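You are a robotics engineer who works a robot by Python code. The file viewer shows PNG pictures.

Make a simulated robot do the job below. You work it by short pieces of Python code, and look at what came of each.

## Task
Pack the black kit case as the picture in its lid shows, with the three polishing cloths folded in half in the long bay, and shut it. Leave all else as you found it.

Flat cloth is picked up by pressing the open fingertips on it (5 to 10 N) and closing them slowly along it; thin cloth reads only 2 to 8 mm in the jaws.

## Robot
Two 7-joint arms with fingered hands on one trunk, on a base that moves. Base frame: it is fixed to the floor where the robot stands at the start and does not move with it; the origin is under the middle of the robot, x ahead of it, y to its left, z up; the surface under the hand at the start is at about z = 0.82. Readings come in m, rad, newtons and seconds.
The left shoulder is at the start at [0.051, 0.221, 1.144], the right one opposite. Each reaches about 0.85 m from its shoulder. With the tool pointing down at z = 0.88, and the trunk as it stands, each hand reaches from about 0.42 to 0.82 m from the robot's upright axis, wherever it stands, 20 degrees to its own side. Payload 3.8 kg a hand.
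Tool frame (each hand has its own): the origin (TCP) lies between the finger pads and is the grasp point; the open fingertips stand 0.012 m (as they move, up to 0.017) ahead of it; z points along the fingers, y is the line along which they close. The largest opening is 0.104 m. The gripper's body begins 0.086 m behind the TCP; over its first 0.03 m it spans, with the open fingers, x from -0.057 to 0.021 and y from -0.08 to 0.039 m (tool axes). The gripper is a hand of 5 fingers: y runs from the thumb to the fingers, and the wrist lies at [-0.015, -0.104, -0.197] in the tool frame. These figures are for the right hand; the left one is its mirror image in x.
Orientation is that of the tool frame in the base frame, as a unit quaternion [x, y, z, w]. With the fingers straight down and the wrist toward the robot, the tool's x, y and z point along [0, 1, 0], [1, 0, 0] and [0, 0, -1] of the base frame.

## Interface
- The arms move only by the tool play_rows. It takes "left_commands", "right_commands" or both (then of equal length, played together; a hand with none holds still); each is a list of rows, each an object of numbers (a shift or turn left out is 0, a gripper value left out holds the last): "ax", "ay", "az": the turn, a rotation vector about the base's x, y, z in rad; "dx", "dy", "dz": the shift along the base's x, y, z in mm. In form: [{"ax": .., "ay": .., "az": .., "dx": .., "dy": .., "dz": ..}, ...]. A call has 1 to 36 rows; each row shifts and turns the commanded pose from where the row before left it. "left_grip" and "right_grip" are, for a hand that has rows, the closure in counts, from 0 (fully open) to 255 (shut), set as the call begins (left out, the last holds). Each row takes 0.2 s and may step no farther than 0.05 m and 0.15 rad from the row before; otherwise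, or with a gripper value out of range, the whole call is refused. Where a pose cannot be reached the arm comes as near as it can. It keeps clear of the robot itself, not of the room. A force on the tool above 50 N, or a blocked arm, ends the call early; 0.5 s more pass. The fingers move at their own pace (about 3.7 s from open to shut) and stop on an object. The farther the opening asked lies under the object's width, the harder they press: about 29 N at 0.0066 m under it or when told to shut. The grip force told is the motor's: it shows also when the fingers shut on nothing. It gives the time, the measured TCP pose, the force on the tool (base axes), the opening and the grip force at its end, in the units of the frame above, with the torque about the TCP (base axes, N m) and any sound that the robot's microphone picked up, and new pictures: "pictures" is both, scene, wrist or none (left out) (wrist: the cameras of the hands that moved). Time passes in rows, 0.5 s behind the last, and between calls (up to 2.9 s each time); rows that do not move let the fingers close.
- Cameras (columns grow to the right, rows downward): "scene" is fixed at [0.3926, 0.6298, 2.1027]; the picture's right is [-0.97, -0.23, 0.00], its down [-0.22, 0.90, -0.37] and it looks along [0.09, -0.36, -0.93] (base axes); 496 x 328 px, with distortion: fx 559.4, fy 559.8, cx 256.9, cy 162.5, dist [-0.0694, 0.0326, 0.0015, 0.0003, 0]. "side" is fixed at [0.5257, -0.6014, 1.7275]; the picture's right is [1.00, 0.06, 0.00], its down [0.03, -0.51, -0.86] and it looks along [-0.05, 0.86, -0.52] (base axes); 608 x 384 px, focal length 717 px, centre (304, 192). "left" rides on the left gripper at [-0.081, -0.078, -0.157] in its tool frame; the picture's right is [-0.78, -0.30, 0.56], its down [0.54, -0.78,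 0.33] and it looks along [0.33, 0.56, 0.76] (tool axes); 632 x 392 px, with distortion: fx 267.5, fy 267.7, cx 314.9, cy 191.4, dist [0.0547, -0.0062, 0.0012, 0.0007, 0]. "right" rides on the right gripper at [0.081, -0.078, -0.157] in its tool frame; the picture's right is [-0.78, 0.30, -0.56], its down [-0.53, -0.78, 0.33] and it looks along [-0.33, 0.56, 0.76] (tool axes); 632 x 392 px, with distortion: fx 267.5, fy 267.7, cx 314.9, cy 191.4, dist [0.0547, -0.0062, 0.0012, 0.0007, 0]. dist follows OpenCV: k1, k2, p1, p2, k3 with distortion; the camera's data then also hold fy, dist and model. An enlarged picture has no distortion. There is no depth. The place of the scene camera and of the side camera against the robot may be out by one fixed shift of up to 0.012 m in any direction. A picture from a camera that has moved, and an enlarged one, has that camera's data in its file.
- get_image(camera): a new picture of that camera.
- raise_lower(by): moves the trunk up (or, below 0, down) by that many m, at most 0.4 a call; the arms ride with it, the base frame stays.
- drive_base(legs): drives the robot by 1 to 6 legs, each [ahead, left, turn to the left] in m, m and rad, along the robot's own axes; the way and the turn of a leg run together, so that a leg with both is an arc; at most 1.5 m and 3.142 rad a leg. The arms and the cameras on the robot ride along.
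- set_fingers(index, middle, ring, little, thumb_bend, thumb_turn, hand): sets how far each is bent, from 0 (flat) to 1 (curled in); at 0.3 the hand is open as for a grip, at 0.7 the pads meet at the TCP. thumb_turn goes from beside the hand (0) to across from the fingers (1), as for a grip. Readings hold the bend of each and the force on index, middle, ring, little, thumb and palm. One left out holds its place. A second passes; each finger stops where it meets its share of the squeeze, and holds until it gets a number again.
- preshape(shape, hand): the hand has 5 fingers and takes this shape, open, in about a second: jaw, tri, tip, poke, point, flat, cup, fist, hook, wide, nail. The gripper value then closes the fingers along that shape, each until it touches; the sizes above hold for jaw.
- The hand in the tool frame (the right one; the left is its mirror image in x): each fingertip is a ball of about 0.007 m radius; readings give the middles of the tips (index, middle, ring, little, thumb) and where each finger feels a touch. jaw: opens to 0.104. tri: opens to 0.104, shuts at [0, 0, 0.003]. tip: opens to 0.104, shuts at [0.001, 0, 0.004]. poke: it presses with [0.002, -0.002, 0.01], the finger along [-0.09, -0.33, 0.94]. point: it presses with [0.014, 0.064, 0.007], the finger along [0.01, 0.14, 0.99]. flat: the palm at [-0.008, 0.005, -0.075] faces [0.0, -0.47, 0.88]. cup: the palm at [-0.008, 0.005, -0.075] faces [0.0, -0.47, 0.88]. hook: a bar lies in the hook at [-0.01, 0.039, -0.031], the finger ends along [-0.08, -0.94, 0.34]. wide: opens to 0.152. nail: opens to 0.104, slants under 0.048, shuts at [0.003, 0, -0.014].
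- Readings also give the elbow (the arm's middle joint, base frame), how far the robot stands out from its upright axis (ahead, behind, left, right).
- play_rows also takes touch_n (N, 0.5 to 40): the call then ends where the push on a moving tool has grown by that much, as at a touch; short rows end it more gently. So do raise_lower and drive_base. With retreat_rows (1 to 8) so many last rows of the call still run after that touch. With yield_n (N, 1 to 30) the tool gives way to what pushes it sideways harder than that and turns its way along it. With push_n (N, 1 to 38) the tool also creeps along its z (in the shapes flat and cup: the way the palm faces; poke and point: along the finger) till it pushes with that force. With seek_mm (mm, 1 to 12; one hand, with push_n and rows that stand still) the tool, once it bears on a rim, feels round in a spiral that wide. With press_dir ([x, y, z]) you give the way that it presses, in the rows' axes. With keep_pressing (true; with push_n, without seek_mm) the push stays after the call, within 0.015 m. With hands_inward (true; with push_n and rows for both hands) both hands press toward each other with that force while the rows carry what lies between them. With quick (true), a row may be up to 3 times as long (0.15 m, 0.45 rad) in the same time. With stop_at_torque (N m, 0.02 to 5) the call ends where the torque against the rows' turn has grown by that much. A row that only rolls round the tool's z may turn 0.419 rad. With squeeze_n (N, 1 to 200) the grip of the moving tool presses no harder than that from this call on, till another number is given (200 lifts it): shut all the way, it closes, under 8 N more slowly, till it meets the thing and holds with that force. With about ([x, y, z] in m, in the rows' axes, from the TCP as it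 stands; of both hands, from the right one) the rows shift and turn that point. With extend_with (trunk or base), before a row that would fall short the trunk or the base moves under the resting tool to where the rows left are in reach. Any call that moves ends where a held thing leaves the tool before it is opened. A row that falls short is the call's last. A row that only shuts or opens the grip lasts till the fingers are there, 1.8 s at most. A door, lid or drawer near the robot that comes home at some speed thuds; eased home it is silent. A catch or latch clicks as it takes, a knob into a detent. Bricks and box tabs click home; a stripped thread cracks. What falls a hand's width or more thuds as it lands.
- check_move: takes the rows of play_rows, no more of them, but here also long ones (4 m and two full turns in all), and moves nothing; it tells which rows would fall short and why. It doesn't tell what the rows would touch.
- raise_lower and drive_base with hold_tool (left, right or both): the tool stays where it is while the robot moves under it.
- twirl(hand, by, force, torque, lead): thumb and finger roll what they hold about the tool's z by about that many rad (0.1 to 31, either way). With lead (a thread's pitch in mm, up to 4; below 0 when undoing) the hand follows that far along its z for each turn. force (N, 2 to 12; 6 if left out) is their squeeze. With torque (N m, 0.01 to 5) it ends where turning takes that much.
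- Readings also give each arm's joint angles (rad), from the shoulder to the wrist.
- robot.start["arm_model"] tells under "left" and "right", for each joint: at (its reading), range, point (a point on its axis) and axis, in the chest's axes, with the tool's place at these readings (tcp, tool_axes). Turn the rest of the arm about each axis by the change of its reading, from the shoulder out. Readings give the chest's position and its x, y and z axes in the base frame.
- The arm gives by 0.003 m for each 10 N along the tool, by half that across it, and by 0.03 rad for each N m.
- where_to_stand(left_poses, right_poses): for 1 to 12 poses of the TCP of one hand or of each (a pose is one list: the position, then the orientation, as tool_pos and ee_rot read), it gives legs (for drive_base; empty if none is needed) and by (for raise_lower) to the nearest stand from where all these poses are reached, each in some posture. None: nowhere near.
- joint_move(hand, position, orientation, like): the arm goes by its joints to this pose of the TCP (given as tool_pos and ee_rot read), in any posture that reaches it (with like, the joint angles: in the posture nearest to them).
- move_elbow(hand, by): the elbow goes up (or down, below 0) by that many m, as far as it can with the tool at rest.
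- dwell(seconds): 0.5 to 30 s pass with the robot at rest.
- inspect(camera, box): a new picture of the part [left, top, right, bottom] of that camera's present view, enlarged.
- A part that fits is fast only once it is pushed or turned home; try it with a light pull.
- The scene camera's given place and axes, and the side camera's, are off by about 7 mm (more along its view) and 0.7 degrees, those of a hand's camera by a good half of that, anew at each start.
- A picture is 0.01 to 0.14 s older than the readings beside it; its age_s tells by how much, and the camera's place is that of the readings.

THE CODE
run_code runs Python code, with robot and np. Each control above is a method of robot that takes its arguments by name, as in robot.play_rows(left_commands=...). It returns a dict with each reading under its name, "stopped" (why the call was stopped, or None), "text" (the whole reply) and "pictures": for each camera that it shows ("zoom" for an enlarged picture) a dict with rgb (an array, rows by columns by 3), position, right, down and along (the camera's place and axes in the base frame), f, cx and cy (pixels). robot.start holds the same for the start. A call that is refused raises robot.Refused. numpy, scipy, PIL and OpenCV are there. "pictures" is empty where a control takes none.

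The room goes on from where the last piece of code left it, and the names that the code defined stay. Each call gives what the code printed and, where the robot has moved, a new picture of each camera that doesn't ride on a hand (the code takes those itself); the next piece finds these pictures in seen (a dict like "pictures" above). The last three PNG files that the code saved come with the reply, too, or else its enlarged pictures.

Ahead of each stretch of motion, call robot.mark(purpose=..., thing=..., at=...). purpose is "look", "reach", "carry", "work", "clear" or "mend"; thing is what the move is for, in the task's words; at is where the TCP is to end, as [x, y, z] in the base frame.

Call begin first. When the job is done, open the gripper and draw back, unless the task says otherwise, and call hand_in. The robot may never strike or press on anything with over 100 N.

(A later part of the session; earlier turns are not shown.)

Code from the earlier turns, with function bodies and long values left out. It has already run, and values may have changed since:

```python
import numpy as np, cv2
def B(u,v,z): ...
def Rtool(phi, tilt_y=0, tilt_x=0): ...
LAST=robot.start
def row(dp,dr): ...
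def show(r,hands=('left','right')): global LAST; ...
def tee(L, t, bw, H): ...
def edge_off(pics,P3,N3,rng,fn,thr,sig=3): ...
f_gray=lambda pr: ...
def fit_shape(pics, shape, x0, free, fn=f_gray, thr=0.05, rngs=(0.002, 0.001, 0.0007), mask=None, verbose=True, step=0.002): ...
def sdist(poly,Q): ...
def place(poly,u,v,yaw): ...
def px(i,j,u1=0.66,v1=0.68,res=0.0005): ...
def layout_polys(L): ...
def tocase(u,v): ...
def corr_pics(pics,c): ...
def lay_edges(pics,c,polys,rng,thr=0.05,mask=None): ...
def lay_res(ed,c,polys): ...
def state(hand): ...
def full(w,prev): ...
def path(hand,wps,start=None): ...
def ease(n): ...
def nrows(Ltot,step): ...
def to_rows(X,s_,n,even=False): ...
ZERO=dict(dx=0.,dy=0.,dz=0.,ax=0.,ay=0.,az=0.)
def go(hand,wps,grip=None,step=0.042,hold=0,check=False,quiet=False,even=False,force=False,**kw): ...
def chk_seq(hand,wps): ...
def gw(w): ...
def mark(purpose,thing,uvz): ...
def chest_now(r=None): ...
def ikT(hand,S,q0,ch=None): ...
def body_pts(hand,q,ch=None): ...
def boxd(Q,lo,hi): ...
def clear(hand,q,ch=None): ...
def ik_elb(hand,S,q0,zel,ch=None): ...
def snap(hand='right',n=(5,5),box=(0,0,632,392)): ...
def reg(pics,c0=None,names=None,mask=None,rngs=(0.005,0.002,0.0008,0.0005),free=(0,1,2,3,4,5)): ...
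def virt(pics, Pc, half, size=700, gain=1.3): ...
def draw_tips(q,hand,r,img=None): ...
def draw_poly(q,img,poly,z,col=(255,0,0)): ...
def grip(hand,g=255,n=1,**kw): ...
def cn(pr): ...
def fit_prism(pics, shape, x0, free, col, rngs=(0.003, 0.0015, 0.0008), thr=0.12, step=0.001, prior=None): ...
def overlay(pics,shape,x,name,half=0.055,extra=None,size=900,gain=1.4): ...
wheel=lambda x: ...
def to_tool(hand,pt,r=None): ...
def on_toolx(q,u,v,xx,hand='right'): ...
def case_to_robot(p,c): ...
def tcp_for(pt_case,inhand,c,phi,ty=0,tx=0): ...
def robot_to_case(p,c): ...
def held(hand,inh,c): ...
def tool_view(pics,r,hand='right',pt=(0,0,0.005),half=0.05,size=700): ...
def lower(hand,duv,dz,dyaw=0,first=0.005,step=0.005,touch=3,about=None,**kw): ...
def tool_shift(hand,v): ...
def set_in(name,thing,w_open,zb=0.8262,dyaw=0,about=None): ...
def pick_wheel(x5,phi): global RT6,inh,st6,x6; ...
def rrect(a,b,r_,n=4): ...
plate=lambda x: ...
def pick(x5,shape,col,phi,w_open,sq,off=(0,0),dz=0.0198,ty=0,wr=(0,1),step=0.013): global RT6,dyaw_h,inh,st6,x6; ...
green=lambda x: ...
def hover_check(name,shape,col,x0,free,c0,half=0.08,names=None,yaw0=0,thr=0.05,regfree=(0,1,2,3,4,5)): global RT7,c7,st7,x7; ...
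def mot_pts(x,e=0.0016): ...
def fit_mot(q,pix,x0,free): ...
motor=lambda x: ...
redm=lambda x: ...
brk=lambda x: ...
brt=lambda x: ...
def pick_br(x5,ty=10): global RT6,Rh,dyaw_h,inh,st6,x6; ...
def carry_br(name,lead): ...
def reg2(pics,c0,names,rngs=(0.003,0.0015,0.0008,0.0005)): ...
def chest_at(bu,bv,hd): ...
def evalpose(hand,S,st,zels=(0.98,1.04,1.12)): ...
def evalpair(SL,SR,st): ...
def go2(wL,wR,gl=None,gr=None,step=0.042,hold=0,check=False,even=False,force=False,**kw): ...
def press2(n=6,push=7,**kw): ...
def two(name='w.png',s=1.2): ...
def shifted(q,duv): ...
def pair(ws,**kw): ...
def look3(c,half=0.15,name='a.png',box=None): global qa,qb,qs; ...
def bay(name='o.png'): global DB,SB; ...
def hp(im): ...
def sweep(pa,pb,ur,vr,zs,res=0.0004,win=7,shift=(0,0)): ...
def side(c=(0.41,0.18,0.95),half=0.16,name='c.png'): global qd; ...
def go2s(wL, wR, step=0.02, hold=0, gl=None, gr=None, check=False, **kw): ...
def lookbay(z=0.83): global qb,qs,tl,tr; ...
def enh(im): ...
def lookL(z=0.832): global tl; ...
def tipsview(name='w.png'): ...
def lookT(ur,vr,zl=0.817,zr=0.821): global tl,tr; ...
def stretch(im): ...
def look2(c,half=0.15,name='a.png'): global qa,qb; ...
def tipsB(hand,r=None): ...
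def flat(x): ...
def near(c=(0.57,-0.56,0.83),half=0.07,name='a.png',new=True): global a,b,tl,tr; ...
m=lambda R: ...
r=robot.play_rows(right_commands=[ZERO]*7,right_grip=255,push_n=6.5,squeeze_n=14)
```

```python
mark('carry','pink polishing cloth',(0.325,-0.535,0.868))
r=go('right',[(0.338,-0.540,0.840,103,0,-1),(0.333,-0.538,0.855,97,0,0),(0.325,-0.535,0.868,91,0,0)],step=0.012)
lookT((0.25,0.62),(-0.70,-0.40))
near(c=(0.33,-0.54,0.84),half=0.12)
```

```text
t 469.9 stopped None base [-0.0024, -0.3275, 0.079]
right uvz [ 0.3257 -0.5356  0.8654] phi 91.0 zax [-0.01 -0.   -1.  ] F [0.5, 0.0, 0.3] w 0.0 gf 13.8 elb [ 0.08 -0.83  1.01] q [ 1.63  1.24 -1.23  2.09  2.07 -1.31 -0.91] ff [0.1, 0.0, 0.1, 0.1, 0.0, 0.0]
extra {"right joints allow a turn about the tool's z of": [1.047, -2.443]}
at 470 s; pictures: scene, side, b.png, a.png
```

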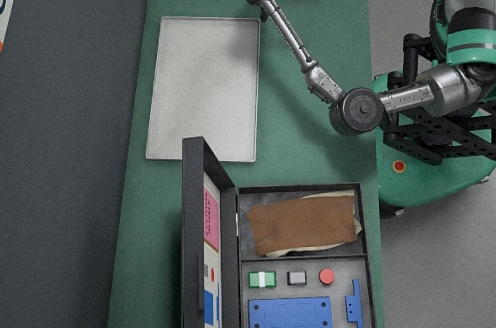

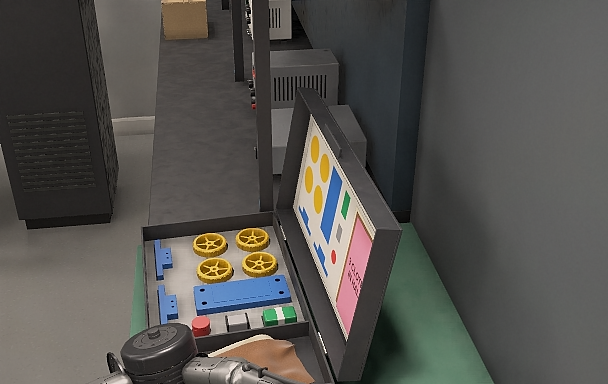

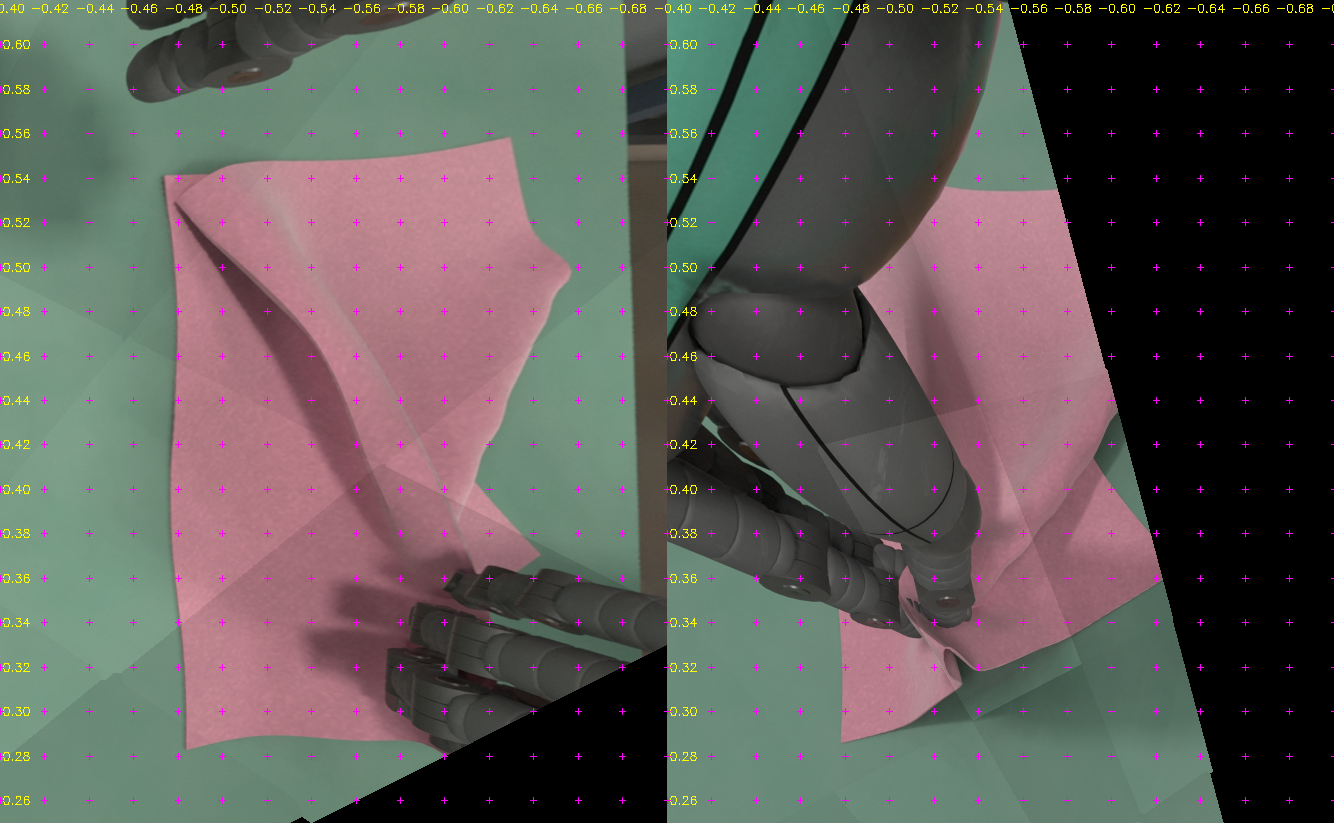

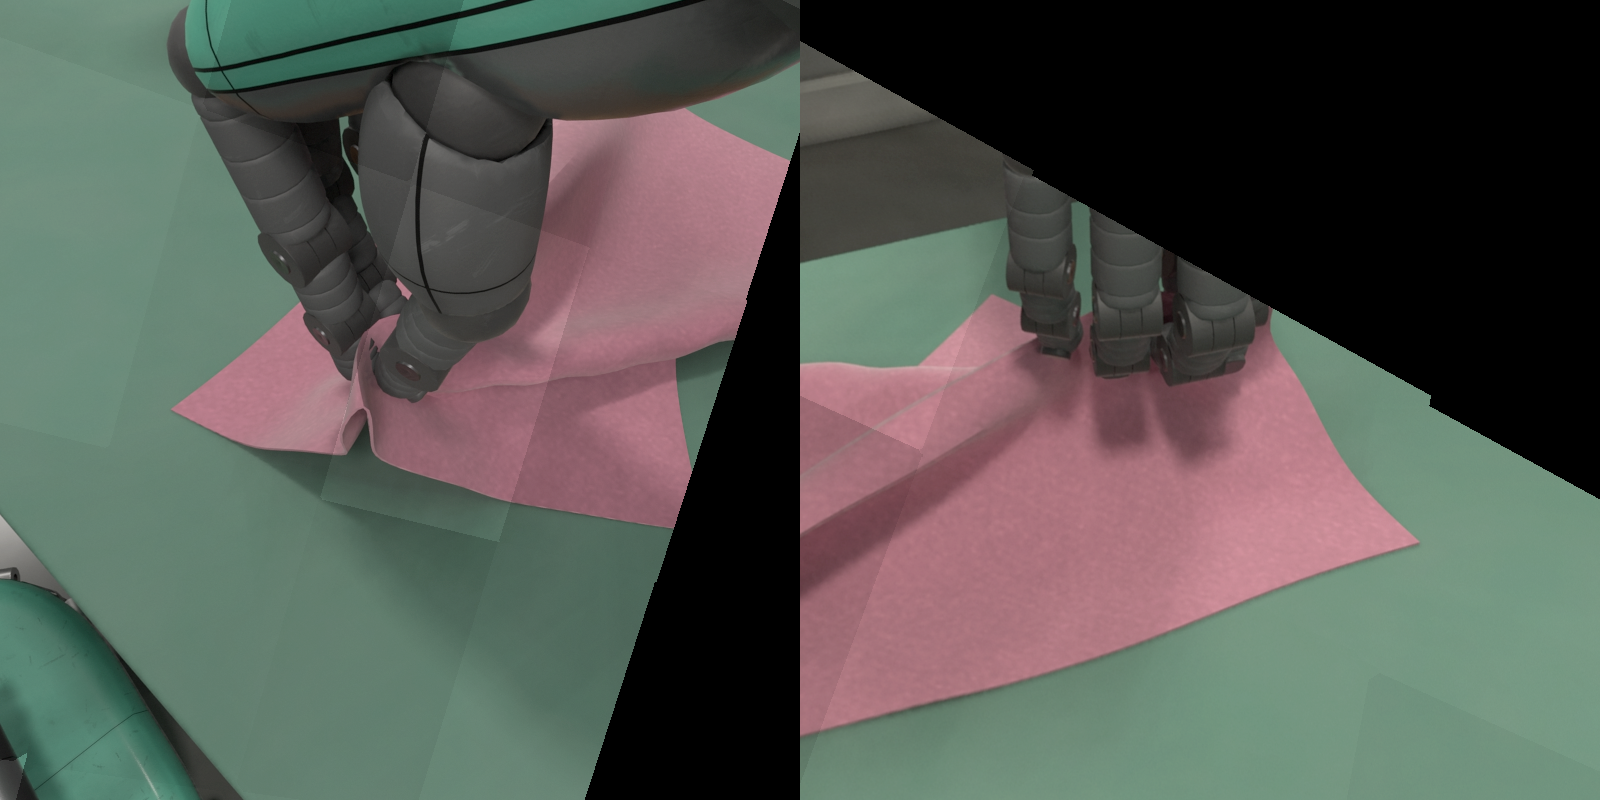

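```python
mark('mend','pink polishing cloth',(0.322,-0.50,0.83))
r=go('right',[(0.327,-0.531,0.85,96,0,1),(0.329,-0.527,0.837,102,0,2)],step=0.012)
r=robot.play_rows(right_commands=[row(np.array([0,0,-0.003]),np.zeros(3))]*4,touch_n=3); show(r,('right',))
d=B(-0.21*0.032,0.98*0.032,0)-B(0,0,0)
r=robot.play_rows(right_commands=[ZERO]*2+[row(d/8,np.zeros(3))]*8+[ZERO]*2,right_grip=gw(0.068),push_n=5); show(r,('right',)); print(tipsB('right',r))
lookT((0.22,0.62),(-0.70,-0.36))
near(c=(0.32,-0.52,0.825),half=0.12)
```

```text
t 471.8 stopped None base [-0.0024, -0.3275, 0.079]
right uvz [ 0.3287 -0.5276  0.8371] phi 102.2 zax [ 0.01 -0.03 -1.  ] F [0.5, 0.0, 0.6] w 0.0 gf 14.3 elb [ 0.1  -0.82  1.  ] q [ 1.59  1.14 -1.25  2.03  2.04 -1.38 -1.07] ff [0.1, 0.0, 0.0, 0.0, 0.0, 0.0]
extra {"right joints allow a turn about the tool's z of": [1.222, -2.443]}
t 473.0 stopped stopped in row 3 (right hand): the force on the tool changed by as much as was asked; the commanded pose now lies on the row's line, as far along as the tool got base [-0.0024, -0.3275, 0.079]
right uvz [ 0.329  -0.5271  0.8338] phi 102.2 zax [ 0.01 -0.03 -1.  ] F [0.4, -0.2, 1.8] w 0.0 gf 14.1 elb [ 0.1  -0.82  1.  ] q [ 1.58  1.14 -1.25  2.03  2.03 -1.37 -1.07] ff [0.1, 0.1, 0.0, 0.0, 0.1, 0.0]
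extra {"right joints allow a turn about the tool's z of": [1.222, -2.443], 'stopped in row 3 (right hand)': "the force on the tool changed by as much as was asked; the commanded pose now lies on the row's line, as far along as the tool got"}
t 476.7 stopped None base [-0.0024, -0.3274, 0.081]
right uvz [ 0.3228 -0.4948  0.831 ] phi 102.2 zax [ 0.01 -0.03 -1.  ] F [-0.2, 1.6, 2.7] w 0.06 gf 9.6 elb [ 0.12 -0.81  1.  ] q [ 1.57  1.09 -1.26  2.08  1.99 -1.32 -0.98] ff [0.0, 0.0, 0.0, 0.0, 0.0, 0.0]
extra {'left_mean force': [0.04, -0.53, 0.32], 'right_mean force': [1.22, -1.35, 4.21], "right joints allow a turn about the tool's z of": [1.047, -2.443]}
[[ 0.3084 -0.4579  0.8265]
 [ 0.3252 -0.4538  0.8266]
 [ 0.3408 -0.4517  0.8304]
 [ 0.3549 -0.4515  0.8412]
 [ 0.3284 -0.5271  0.8287]]
at 478 s; pictures: scene, side, b.png, a.png
```

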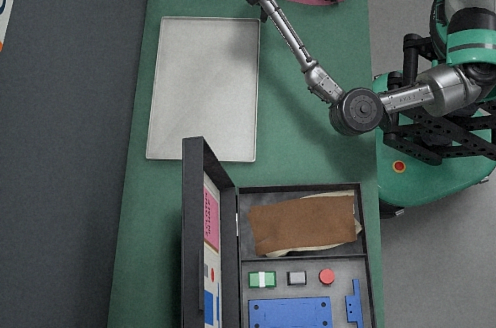

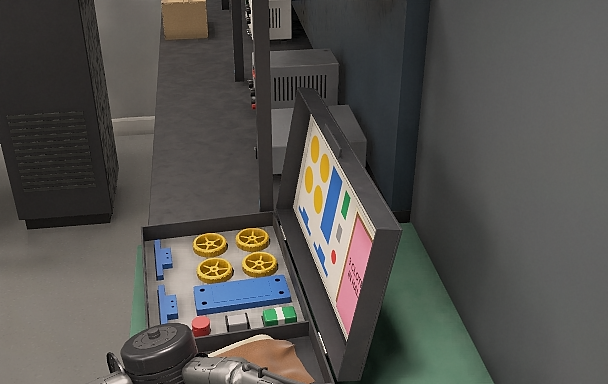

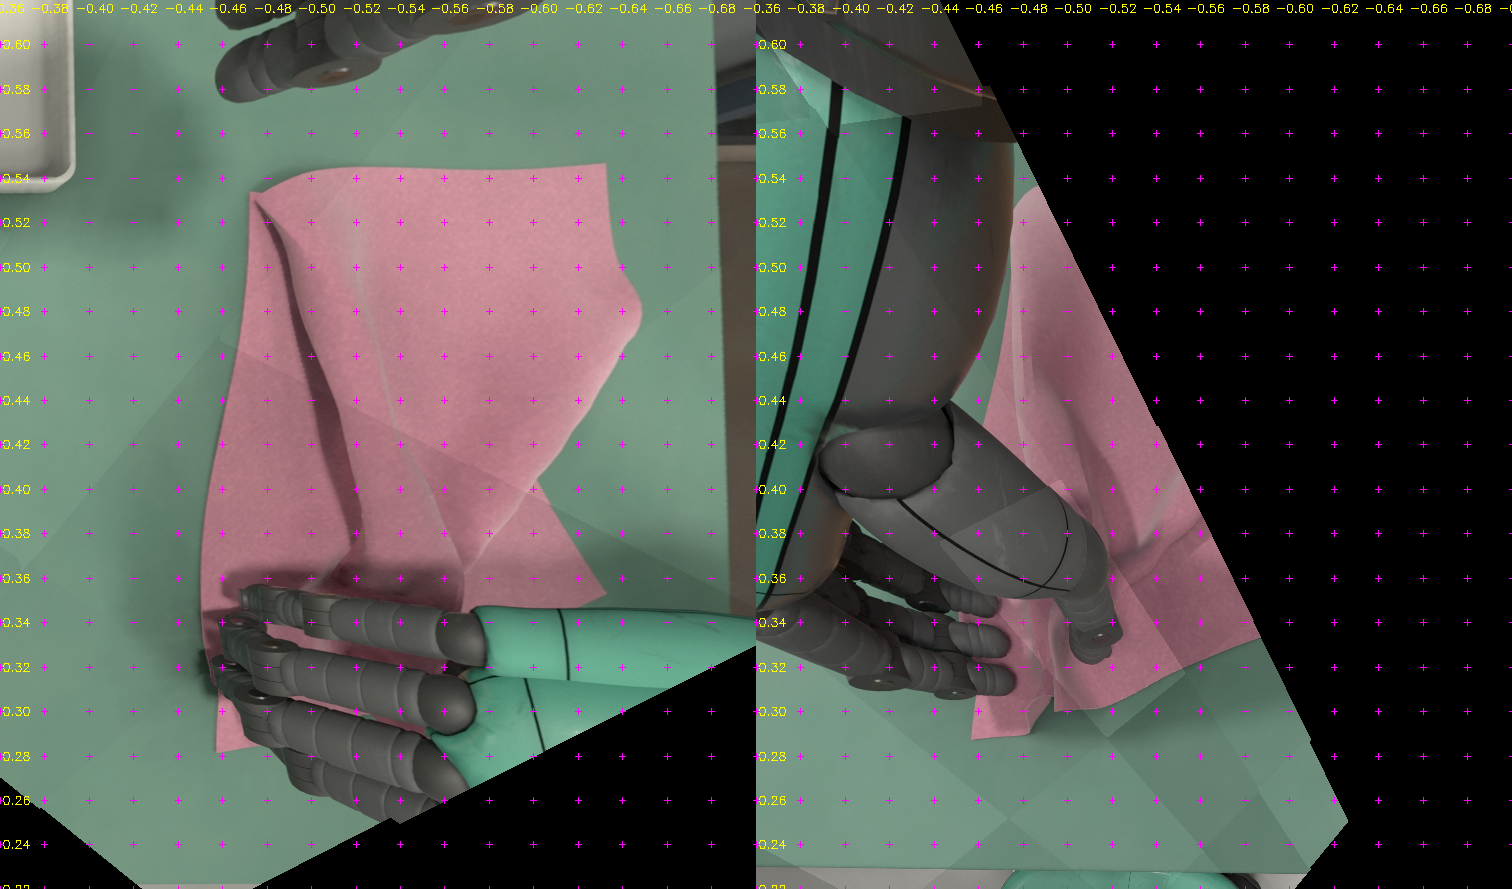

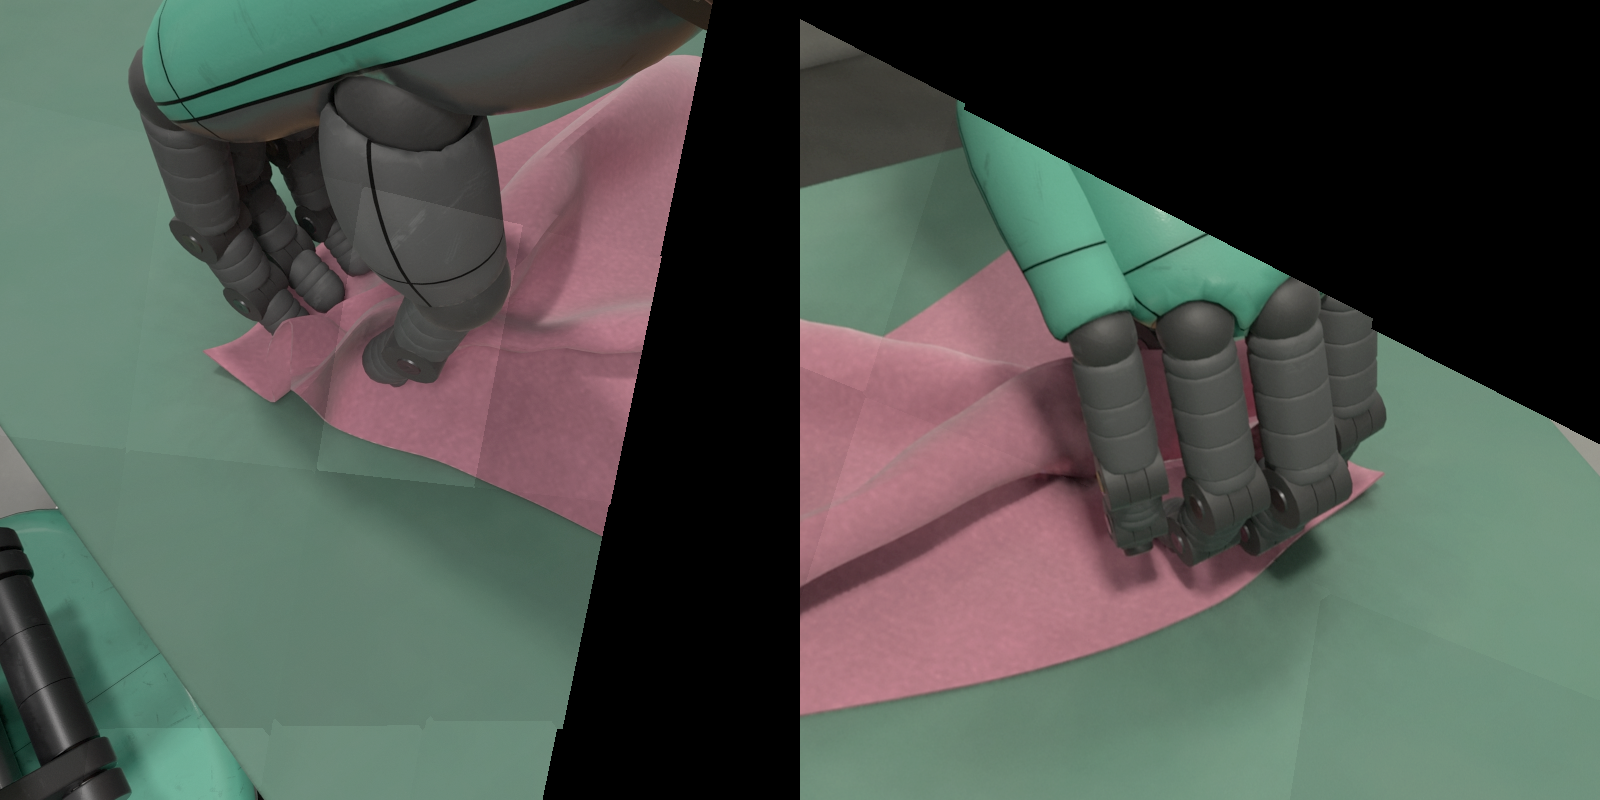

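```python
near(c=(0.31,-0.485,0.825),half=0.055,name='c.png',new=False)
r=go('right',[(0.323,-0.496,0.845,102,0,1),(0.326,-0.50,0.868,102,0,0)],step=0.015)
lookT((0.22,0.62),(-0.70,-0.36))
near(c=(0.31,-0.50,0.825),half=0.08)
```

```text
t 478.9 stopped stopped in row 3 (right hand): the held thing left the tool; the commanded pose is now the measured one base [-0.0024, -0.3275, 0.079]
right uvz [ 0.3244 -0.4995  0.8576] phi 102.1 zax [-0.   -0.01 -1.  ] F [0.3, -0.1, 0.2] w 0.0458 gf 0.1 elb [ 0.12 -0.81  1.  ] q [ 1.6   1.09 -1.22  2.06  2.05 -1.38 -0.97] ff [0.0, 0.0, 0.1, 0.1, 0.0, 0.0]
extra {"right joints allow a turn about the tool's z of": [1.222, -2.443], 'stopped in row 3 (right hand)': 'the held thing left the tool; the commanded pose is now the measured one'}
at 479 s; pictures: scene, side, c.png, b.png, a.png
```

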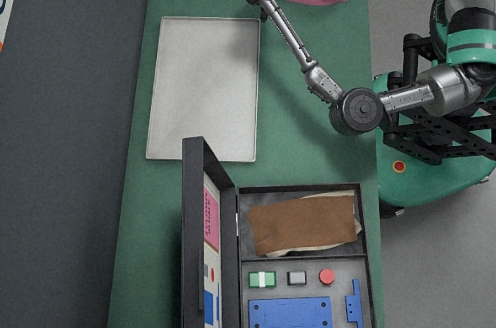

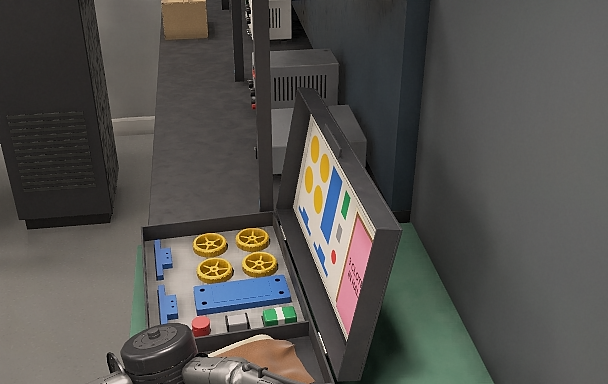

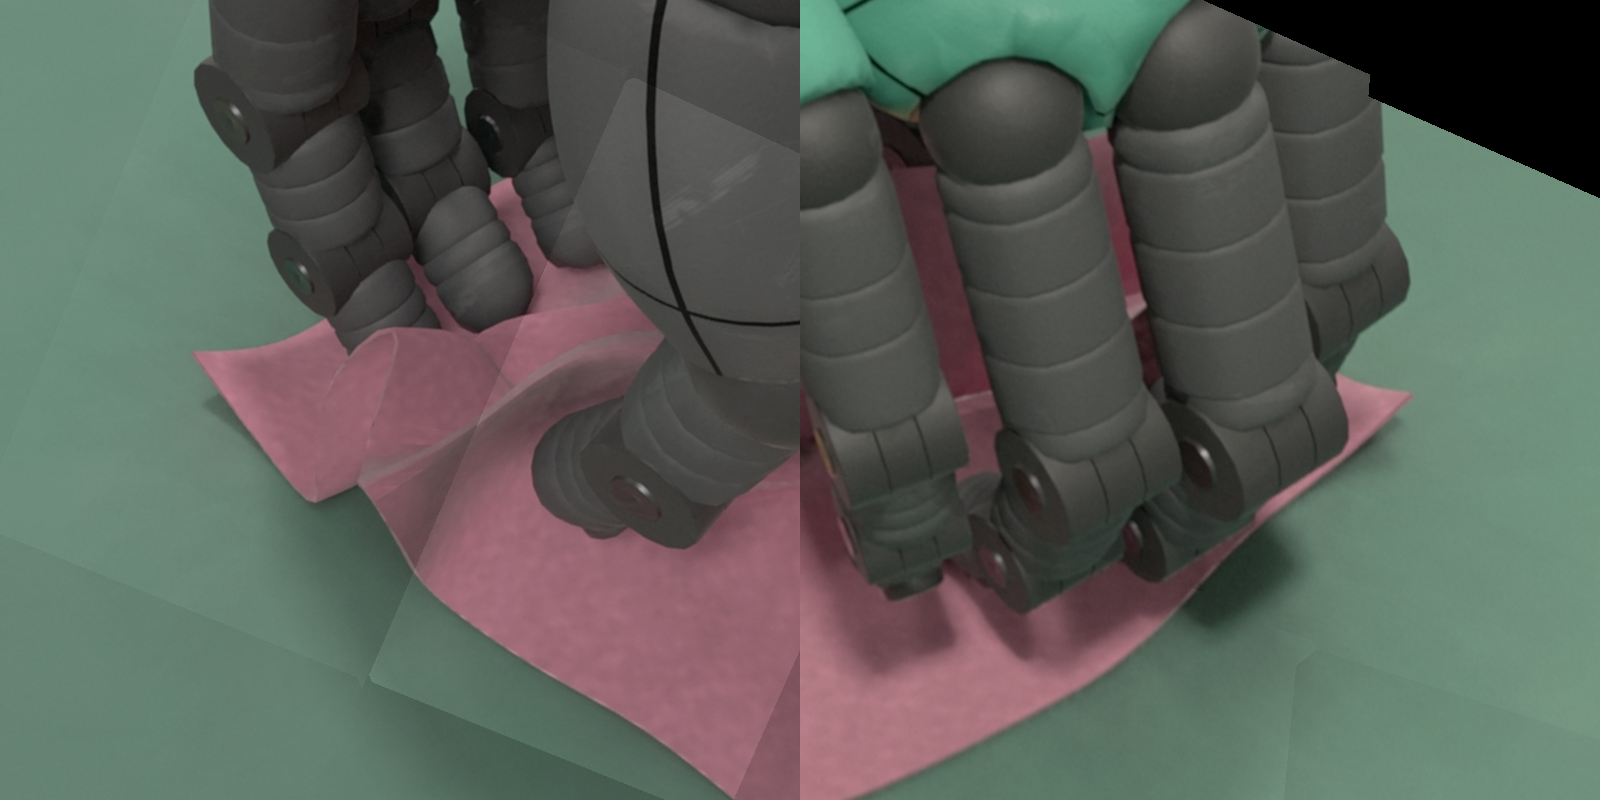

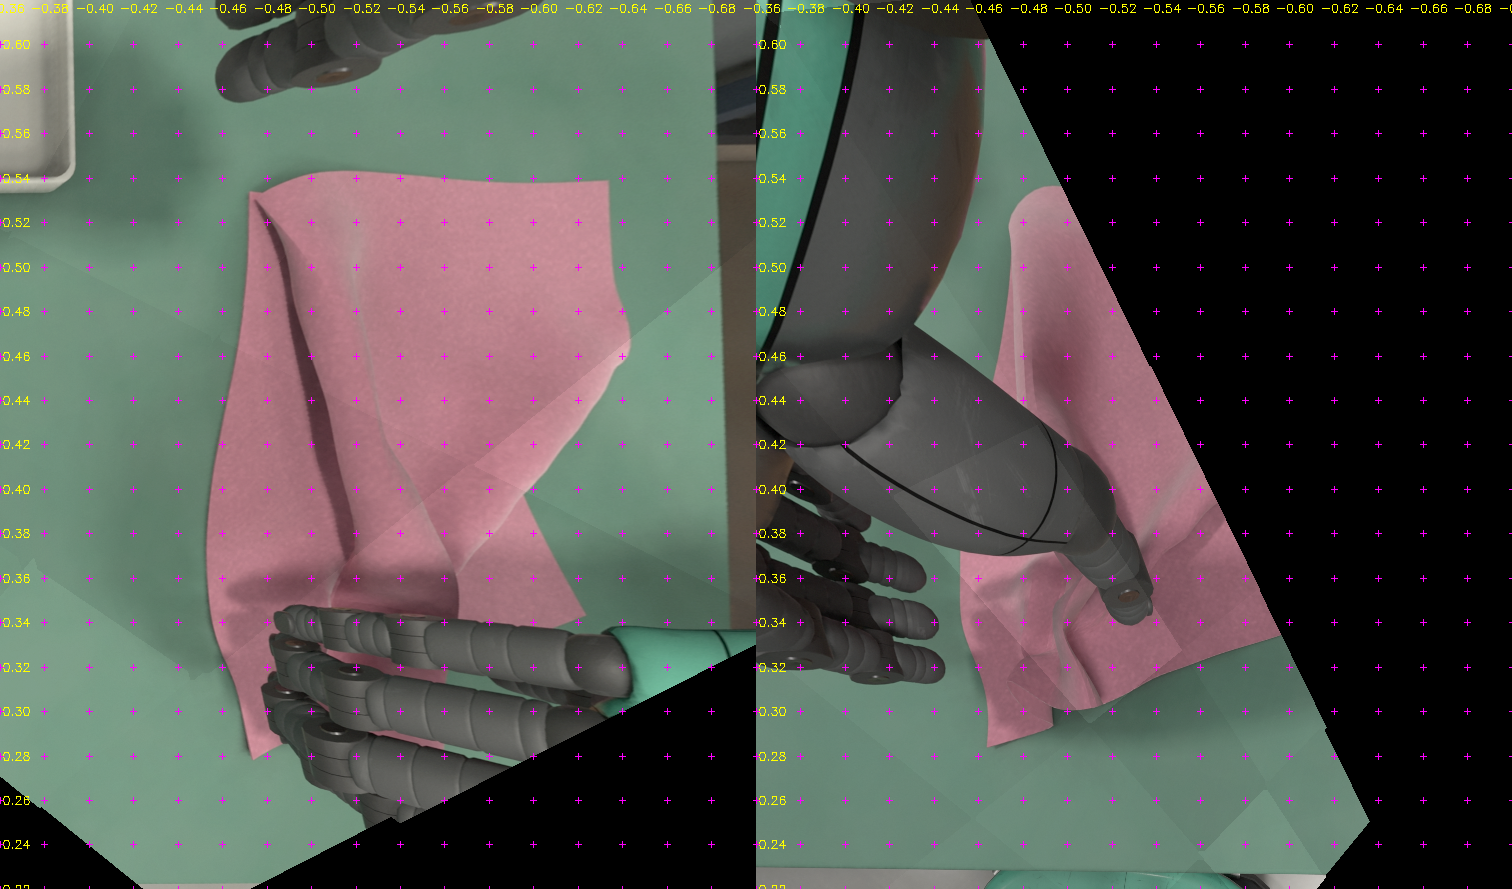

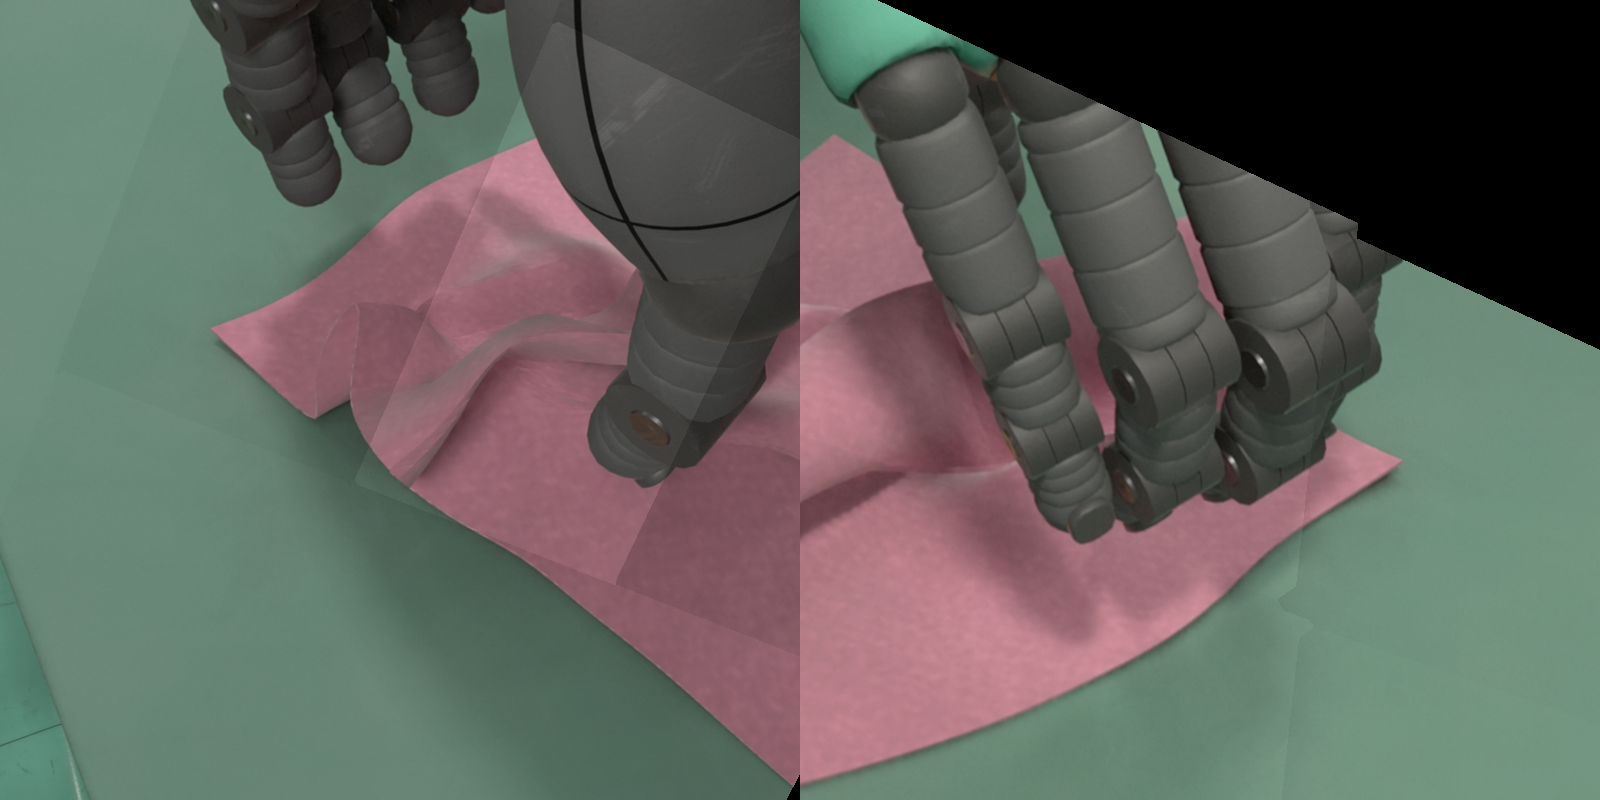

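```python
mark('mend','pink polishing cloth',(0.316,-0.455,0.83))
r=go('right',[(0.322,-0.512,0.858,96,0,1),(0.317,-0.524,0.852,91,0,2),(0.316,-0.526,0.843,90,0,2.5),(0.316,-0.526,0.838,90,0,2.5)],grip=0,step=0.007,hold=1)
print(tipsB('right',r))
near(c=(0.31,-0.49,0.825),half=0.08)
```

```text
t 482.3 stopped None base [-0.0024, -0.3275, 0.079]
right uvz [ 0.3158 -0.5261  0.838 ] phi 89.9 zax [-0.   -0.05 -1.  ] F [0.7, 0.4, 0.2] w 0.0982 gf 0.1 elb [ 0.08 -0.83  1.01] q [ 1.55  1.24 -1.22  2.16  1.96 -1.26 -0.84] ff [0.0, 0.0, 0.2, 0.1, 0.0, 0.1]
extra {"right joints allow a turn about the tool's z of": [0.873, -2.618]}
[[ 0.3096 -0.4694  0.832 ]
 [ 0.3262 -0.4677  0.8307]
 [ 0.3437 -0.4658  0.8351]
 [ 0.3592 -0.4688  0.8541]
 [ 0.3156 -0.5857  0.8386]]
at 482 s; pictures: scene, side, a.png
```

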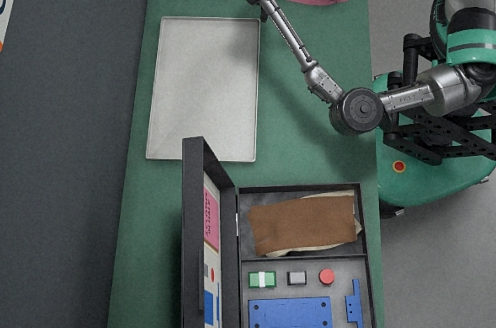

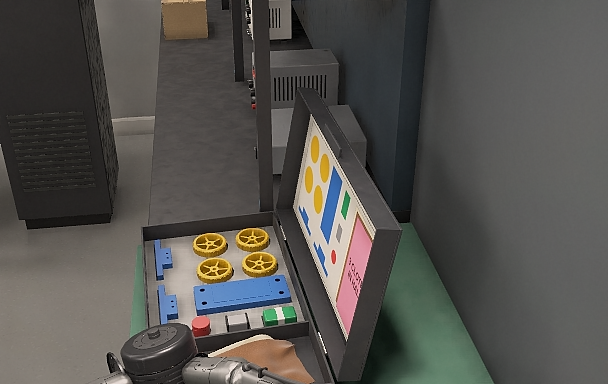

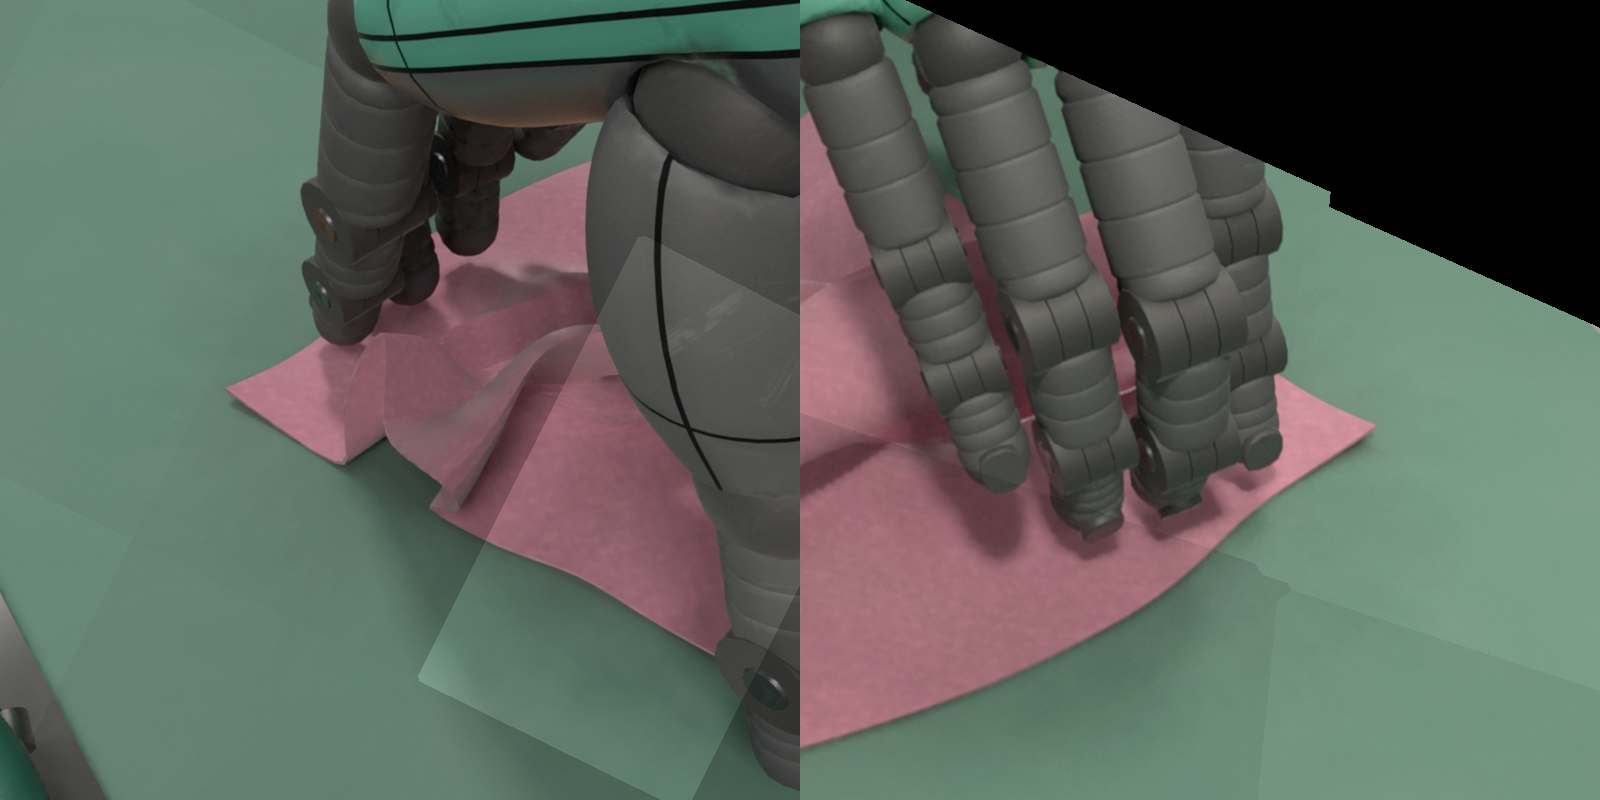

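```python
ft=np.array(LAST['right_fingertips'])
best=None
for ty in (5,-5):
    Rm=m(Rtool(90,ty,1.0)); zz=(ft@Rm.T)[:,2]; print(ty,np.round(zz,4))
    if best is None or zz[0]-zz[1]<best[0]: best=(zz[0]-zz[1],ty)
ty=best[1]
r=go('right',[(0.316,-0.527,0.836,90,ty,1.0)],step=0.01)
r=robot.play_rows(right_commands=[row(np.array([0,0,-0.003]),np.zeros(3))]*4,touch_n=3); show(r,('right',))
d=B(0,0.07,0)-B(0,0,0)
r=robot.play_rows(right_commands=[ZERO]*2+[row(d/10,np.zeros(3))]*10,push_n=4.5); show(r,('right',)); print(tipsB('right',r))
lookT((0.22,0.62),(-0.70,-0.34))
near(c=(0.31,-0.47,0.825),half=0.11)
```

```text
5 [-0.0038 -0.0065 -0.0036  0.014  -0.0011]
-5 [-0.0049 -0.0047  0.0013  0.0215 -0.0012]
t 483.6 stopped None base [-0.0024, -0.3275, 0.079]
right uvz [ 0.3159 -0.5267  0.836 ] phi 89.9 zax [ 0.08 -0.02 -1.  ] F [0.6, -0.2, -0.1] w 0.0982 gf 0.0 elb [ 0.06 -0.83  1.01] q [ 1.52  1.31 -1.2   2.22  1.95 -1.18 -0.9 ] ff [0.1, 0.0, 0.0, 0.0, 0.0, 0.1]
extra {"right joints allow a turn about the tool's z of": [0.698, -2.793]}
t 484.9 stopped stopped in row 4 (right hand): the force on the tool changed by as much as was asked; the commanded pose now lies on the row's line, as far along as the tool got base [-0.0024, -0.3275, 0.079]
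right uvz [ 0.3164 -0.527   0.8301] phi 89.9 zax [ 0.08 -0.01 -1.  ] F [0.5, 0.2, 0.2] w 0.0994 gf 0.0 elb [ 0.06 -0.83  1.01] q [ 1.51  1.31 -1.21  2.22  1.94 -1.17 -0.91] ff [0.0, 0.0, 0.0, 0.0, 0.0, 0.0]
extra {"right joints allow a turn about the tool's z of": [0.698, -2.793], 'stopped in row 4 (right hand)': "the force on the tool changed by as much as was asked; the commanded pose now lies on the row's line, as far along as the tool got"}
t 487.8 stopped None base [-0.0024, -0.3275, 0.079]
right uvz [ 0.3161 -0.4577  0.8289] phi 89.8 zax [ 0.09 -0.01 -1.  ] F [0.5, -2.4, 3.5] w 0.1012 gf 0.0 elb [ 0.11 -0.81  0.99] q [ 1.52  1.11 -1.23  2.26  1.78 -1.13 -0.67] ff [0.1, 0.3, 0.0, 0.1, 0.0, 0.0]
extra {"right joints allow a turn about the tool's z of": [0.698, -2.967]}
[[ 0.3106 -0.4007  0.825 ]
 [ 0.327  -0.3978  0.8259]
 [ 0.344  -0.3974  0.8306]
 [ 0.3578 -0.4011  0.8508]
 [ 0.316  -0.5174  0.828 ]]
at 488 s; pictures: scene, side, b.png, a.png
```

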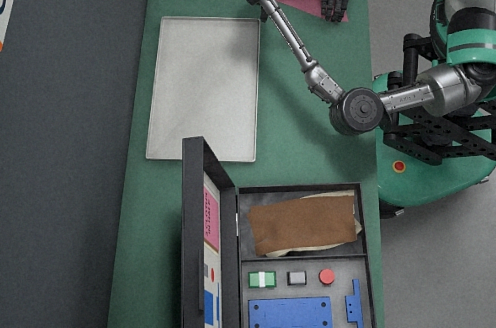

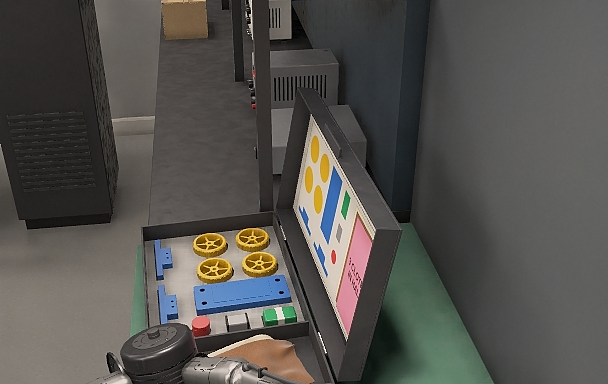

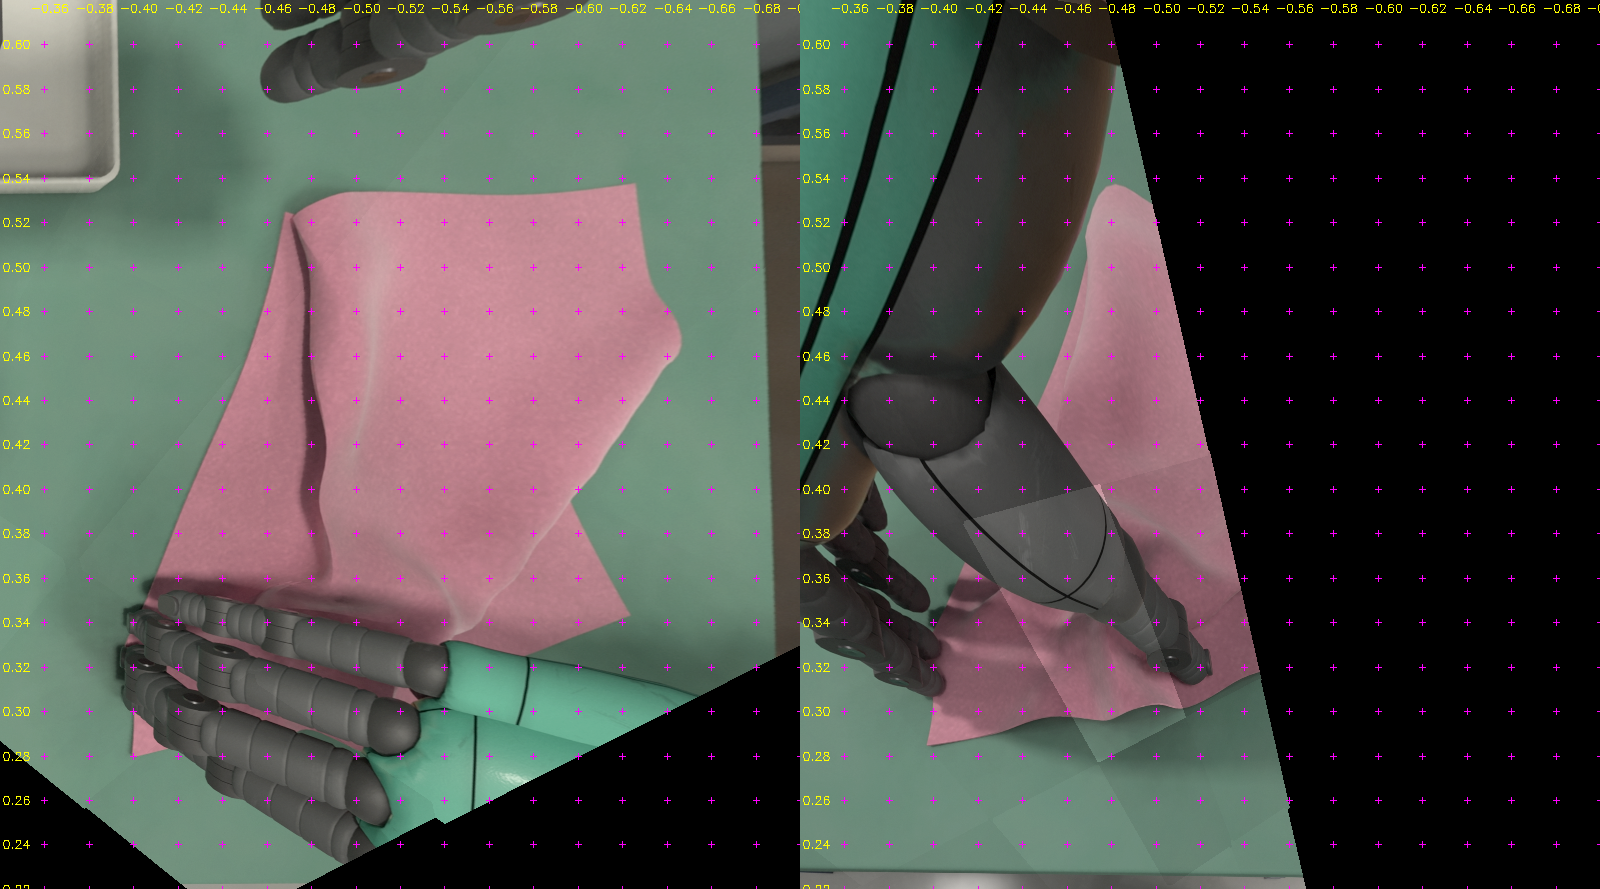

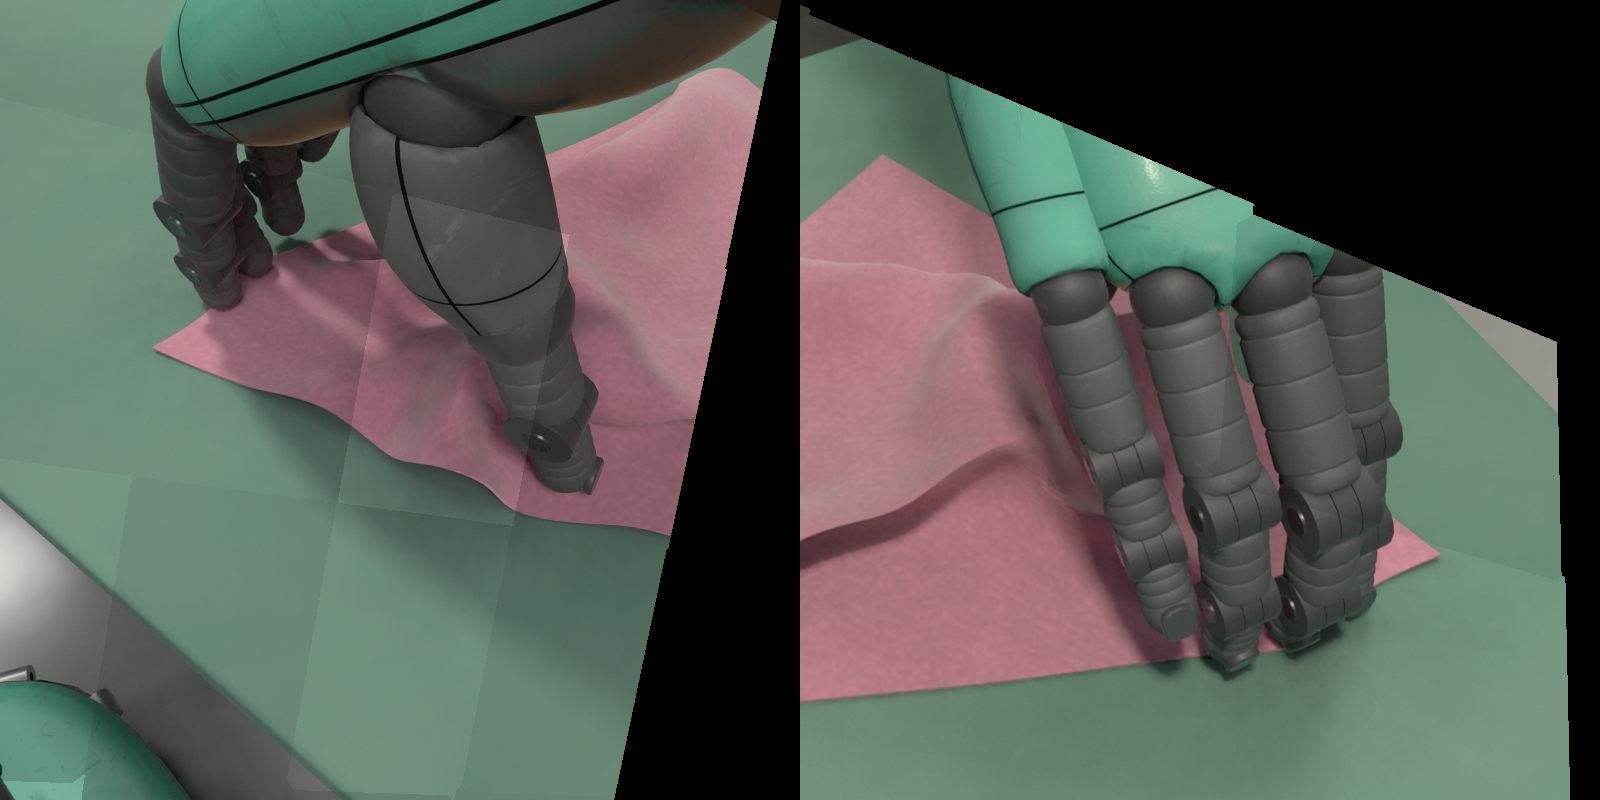

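```python
mark('reach','pink polishing cloth',(0.326,-0.5245,0.829))
r=go('right',[(0.317,-0.460,0.838,90,-4,1.0),(0.320,-0.485,0.848,92,-2,1.5),(0.325,-0.518,0.847,95,0,1.5),(0.326,-0.5245,0.838,95,0,1.5)],grip=gw(0.068),step=0.012,hold=1)
print(tipsB('right',r))
lookT((0.24,0.44),(-0.68,-0.36))
near(c=(0.32,-0.52,0.825),half=0.075)
```

```text
t 490.0 stopped None base [-0.0024, -0.3275, 0.079]
right uvz [ 0.326  -0.5238  0.8362] phi 95.1 zax [ 0.   -0.03 -1.  ] F [0.5, 0.3, 0.4] w 0.0682 gf 0.1 elb [ 0.09 -0.82  1.  ] q [ 1.5   1.18 -1.16  2.09  1.98 -1.32 -0.94] ff [0.0, 0.0, 0.1, 0.1, 0.0, 0.1]
extra {"right joints allow a turn about the tool's z of": [1.047, -2.618]}
[[ 0.3167 -0.4838  0.8307]
 [ 0.3337 -0.4823  0.8314]
 [ 0.3503 -0.4808  0.835 ]
 [ 0.3648 -0.4765  0.8478]
 [ 0.3296 -0.5656  0.8341]]
at 490 s; pictures: scene, side, b.png, a.png
```

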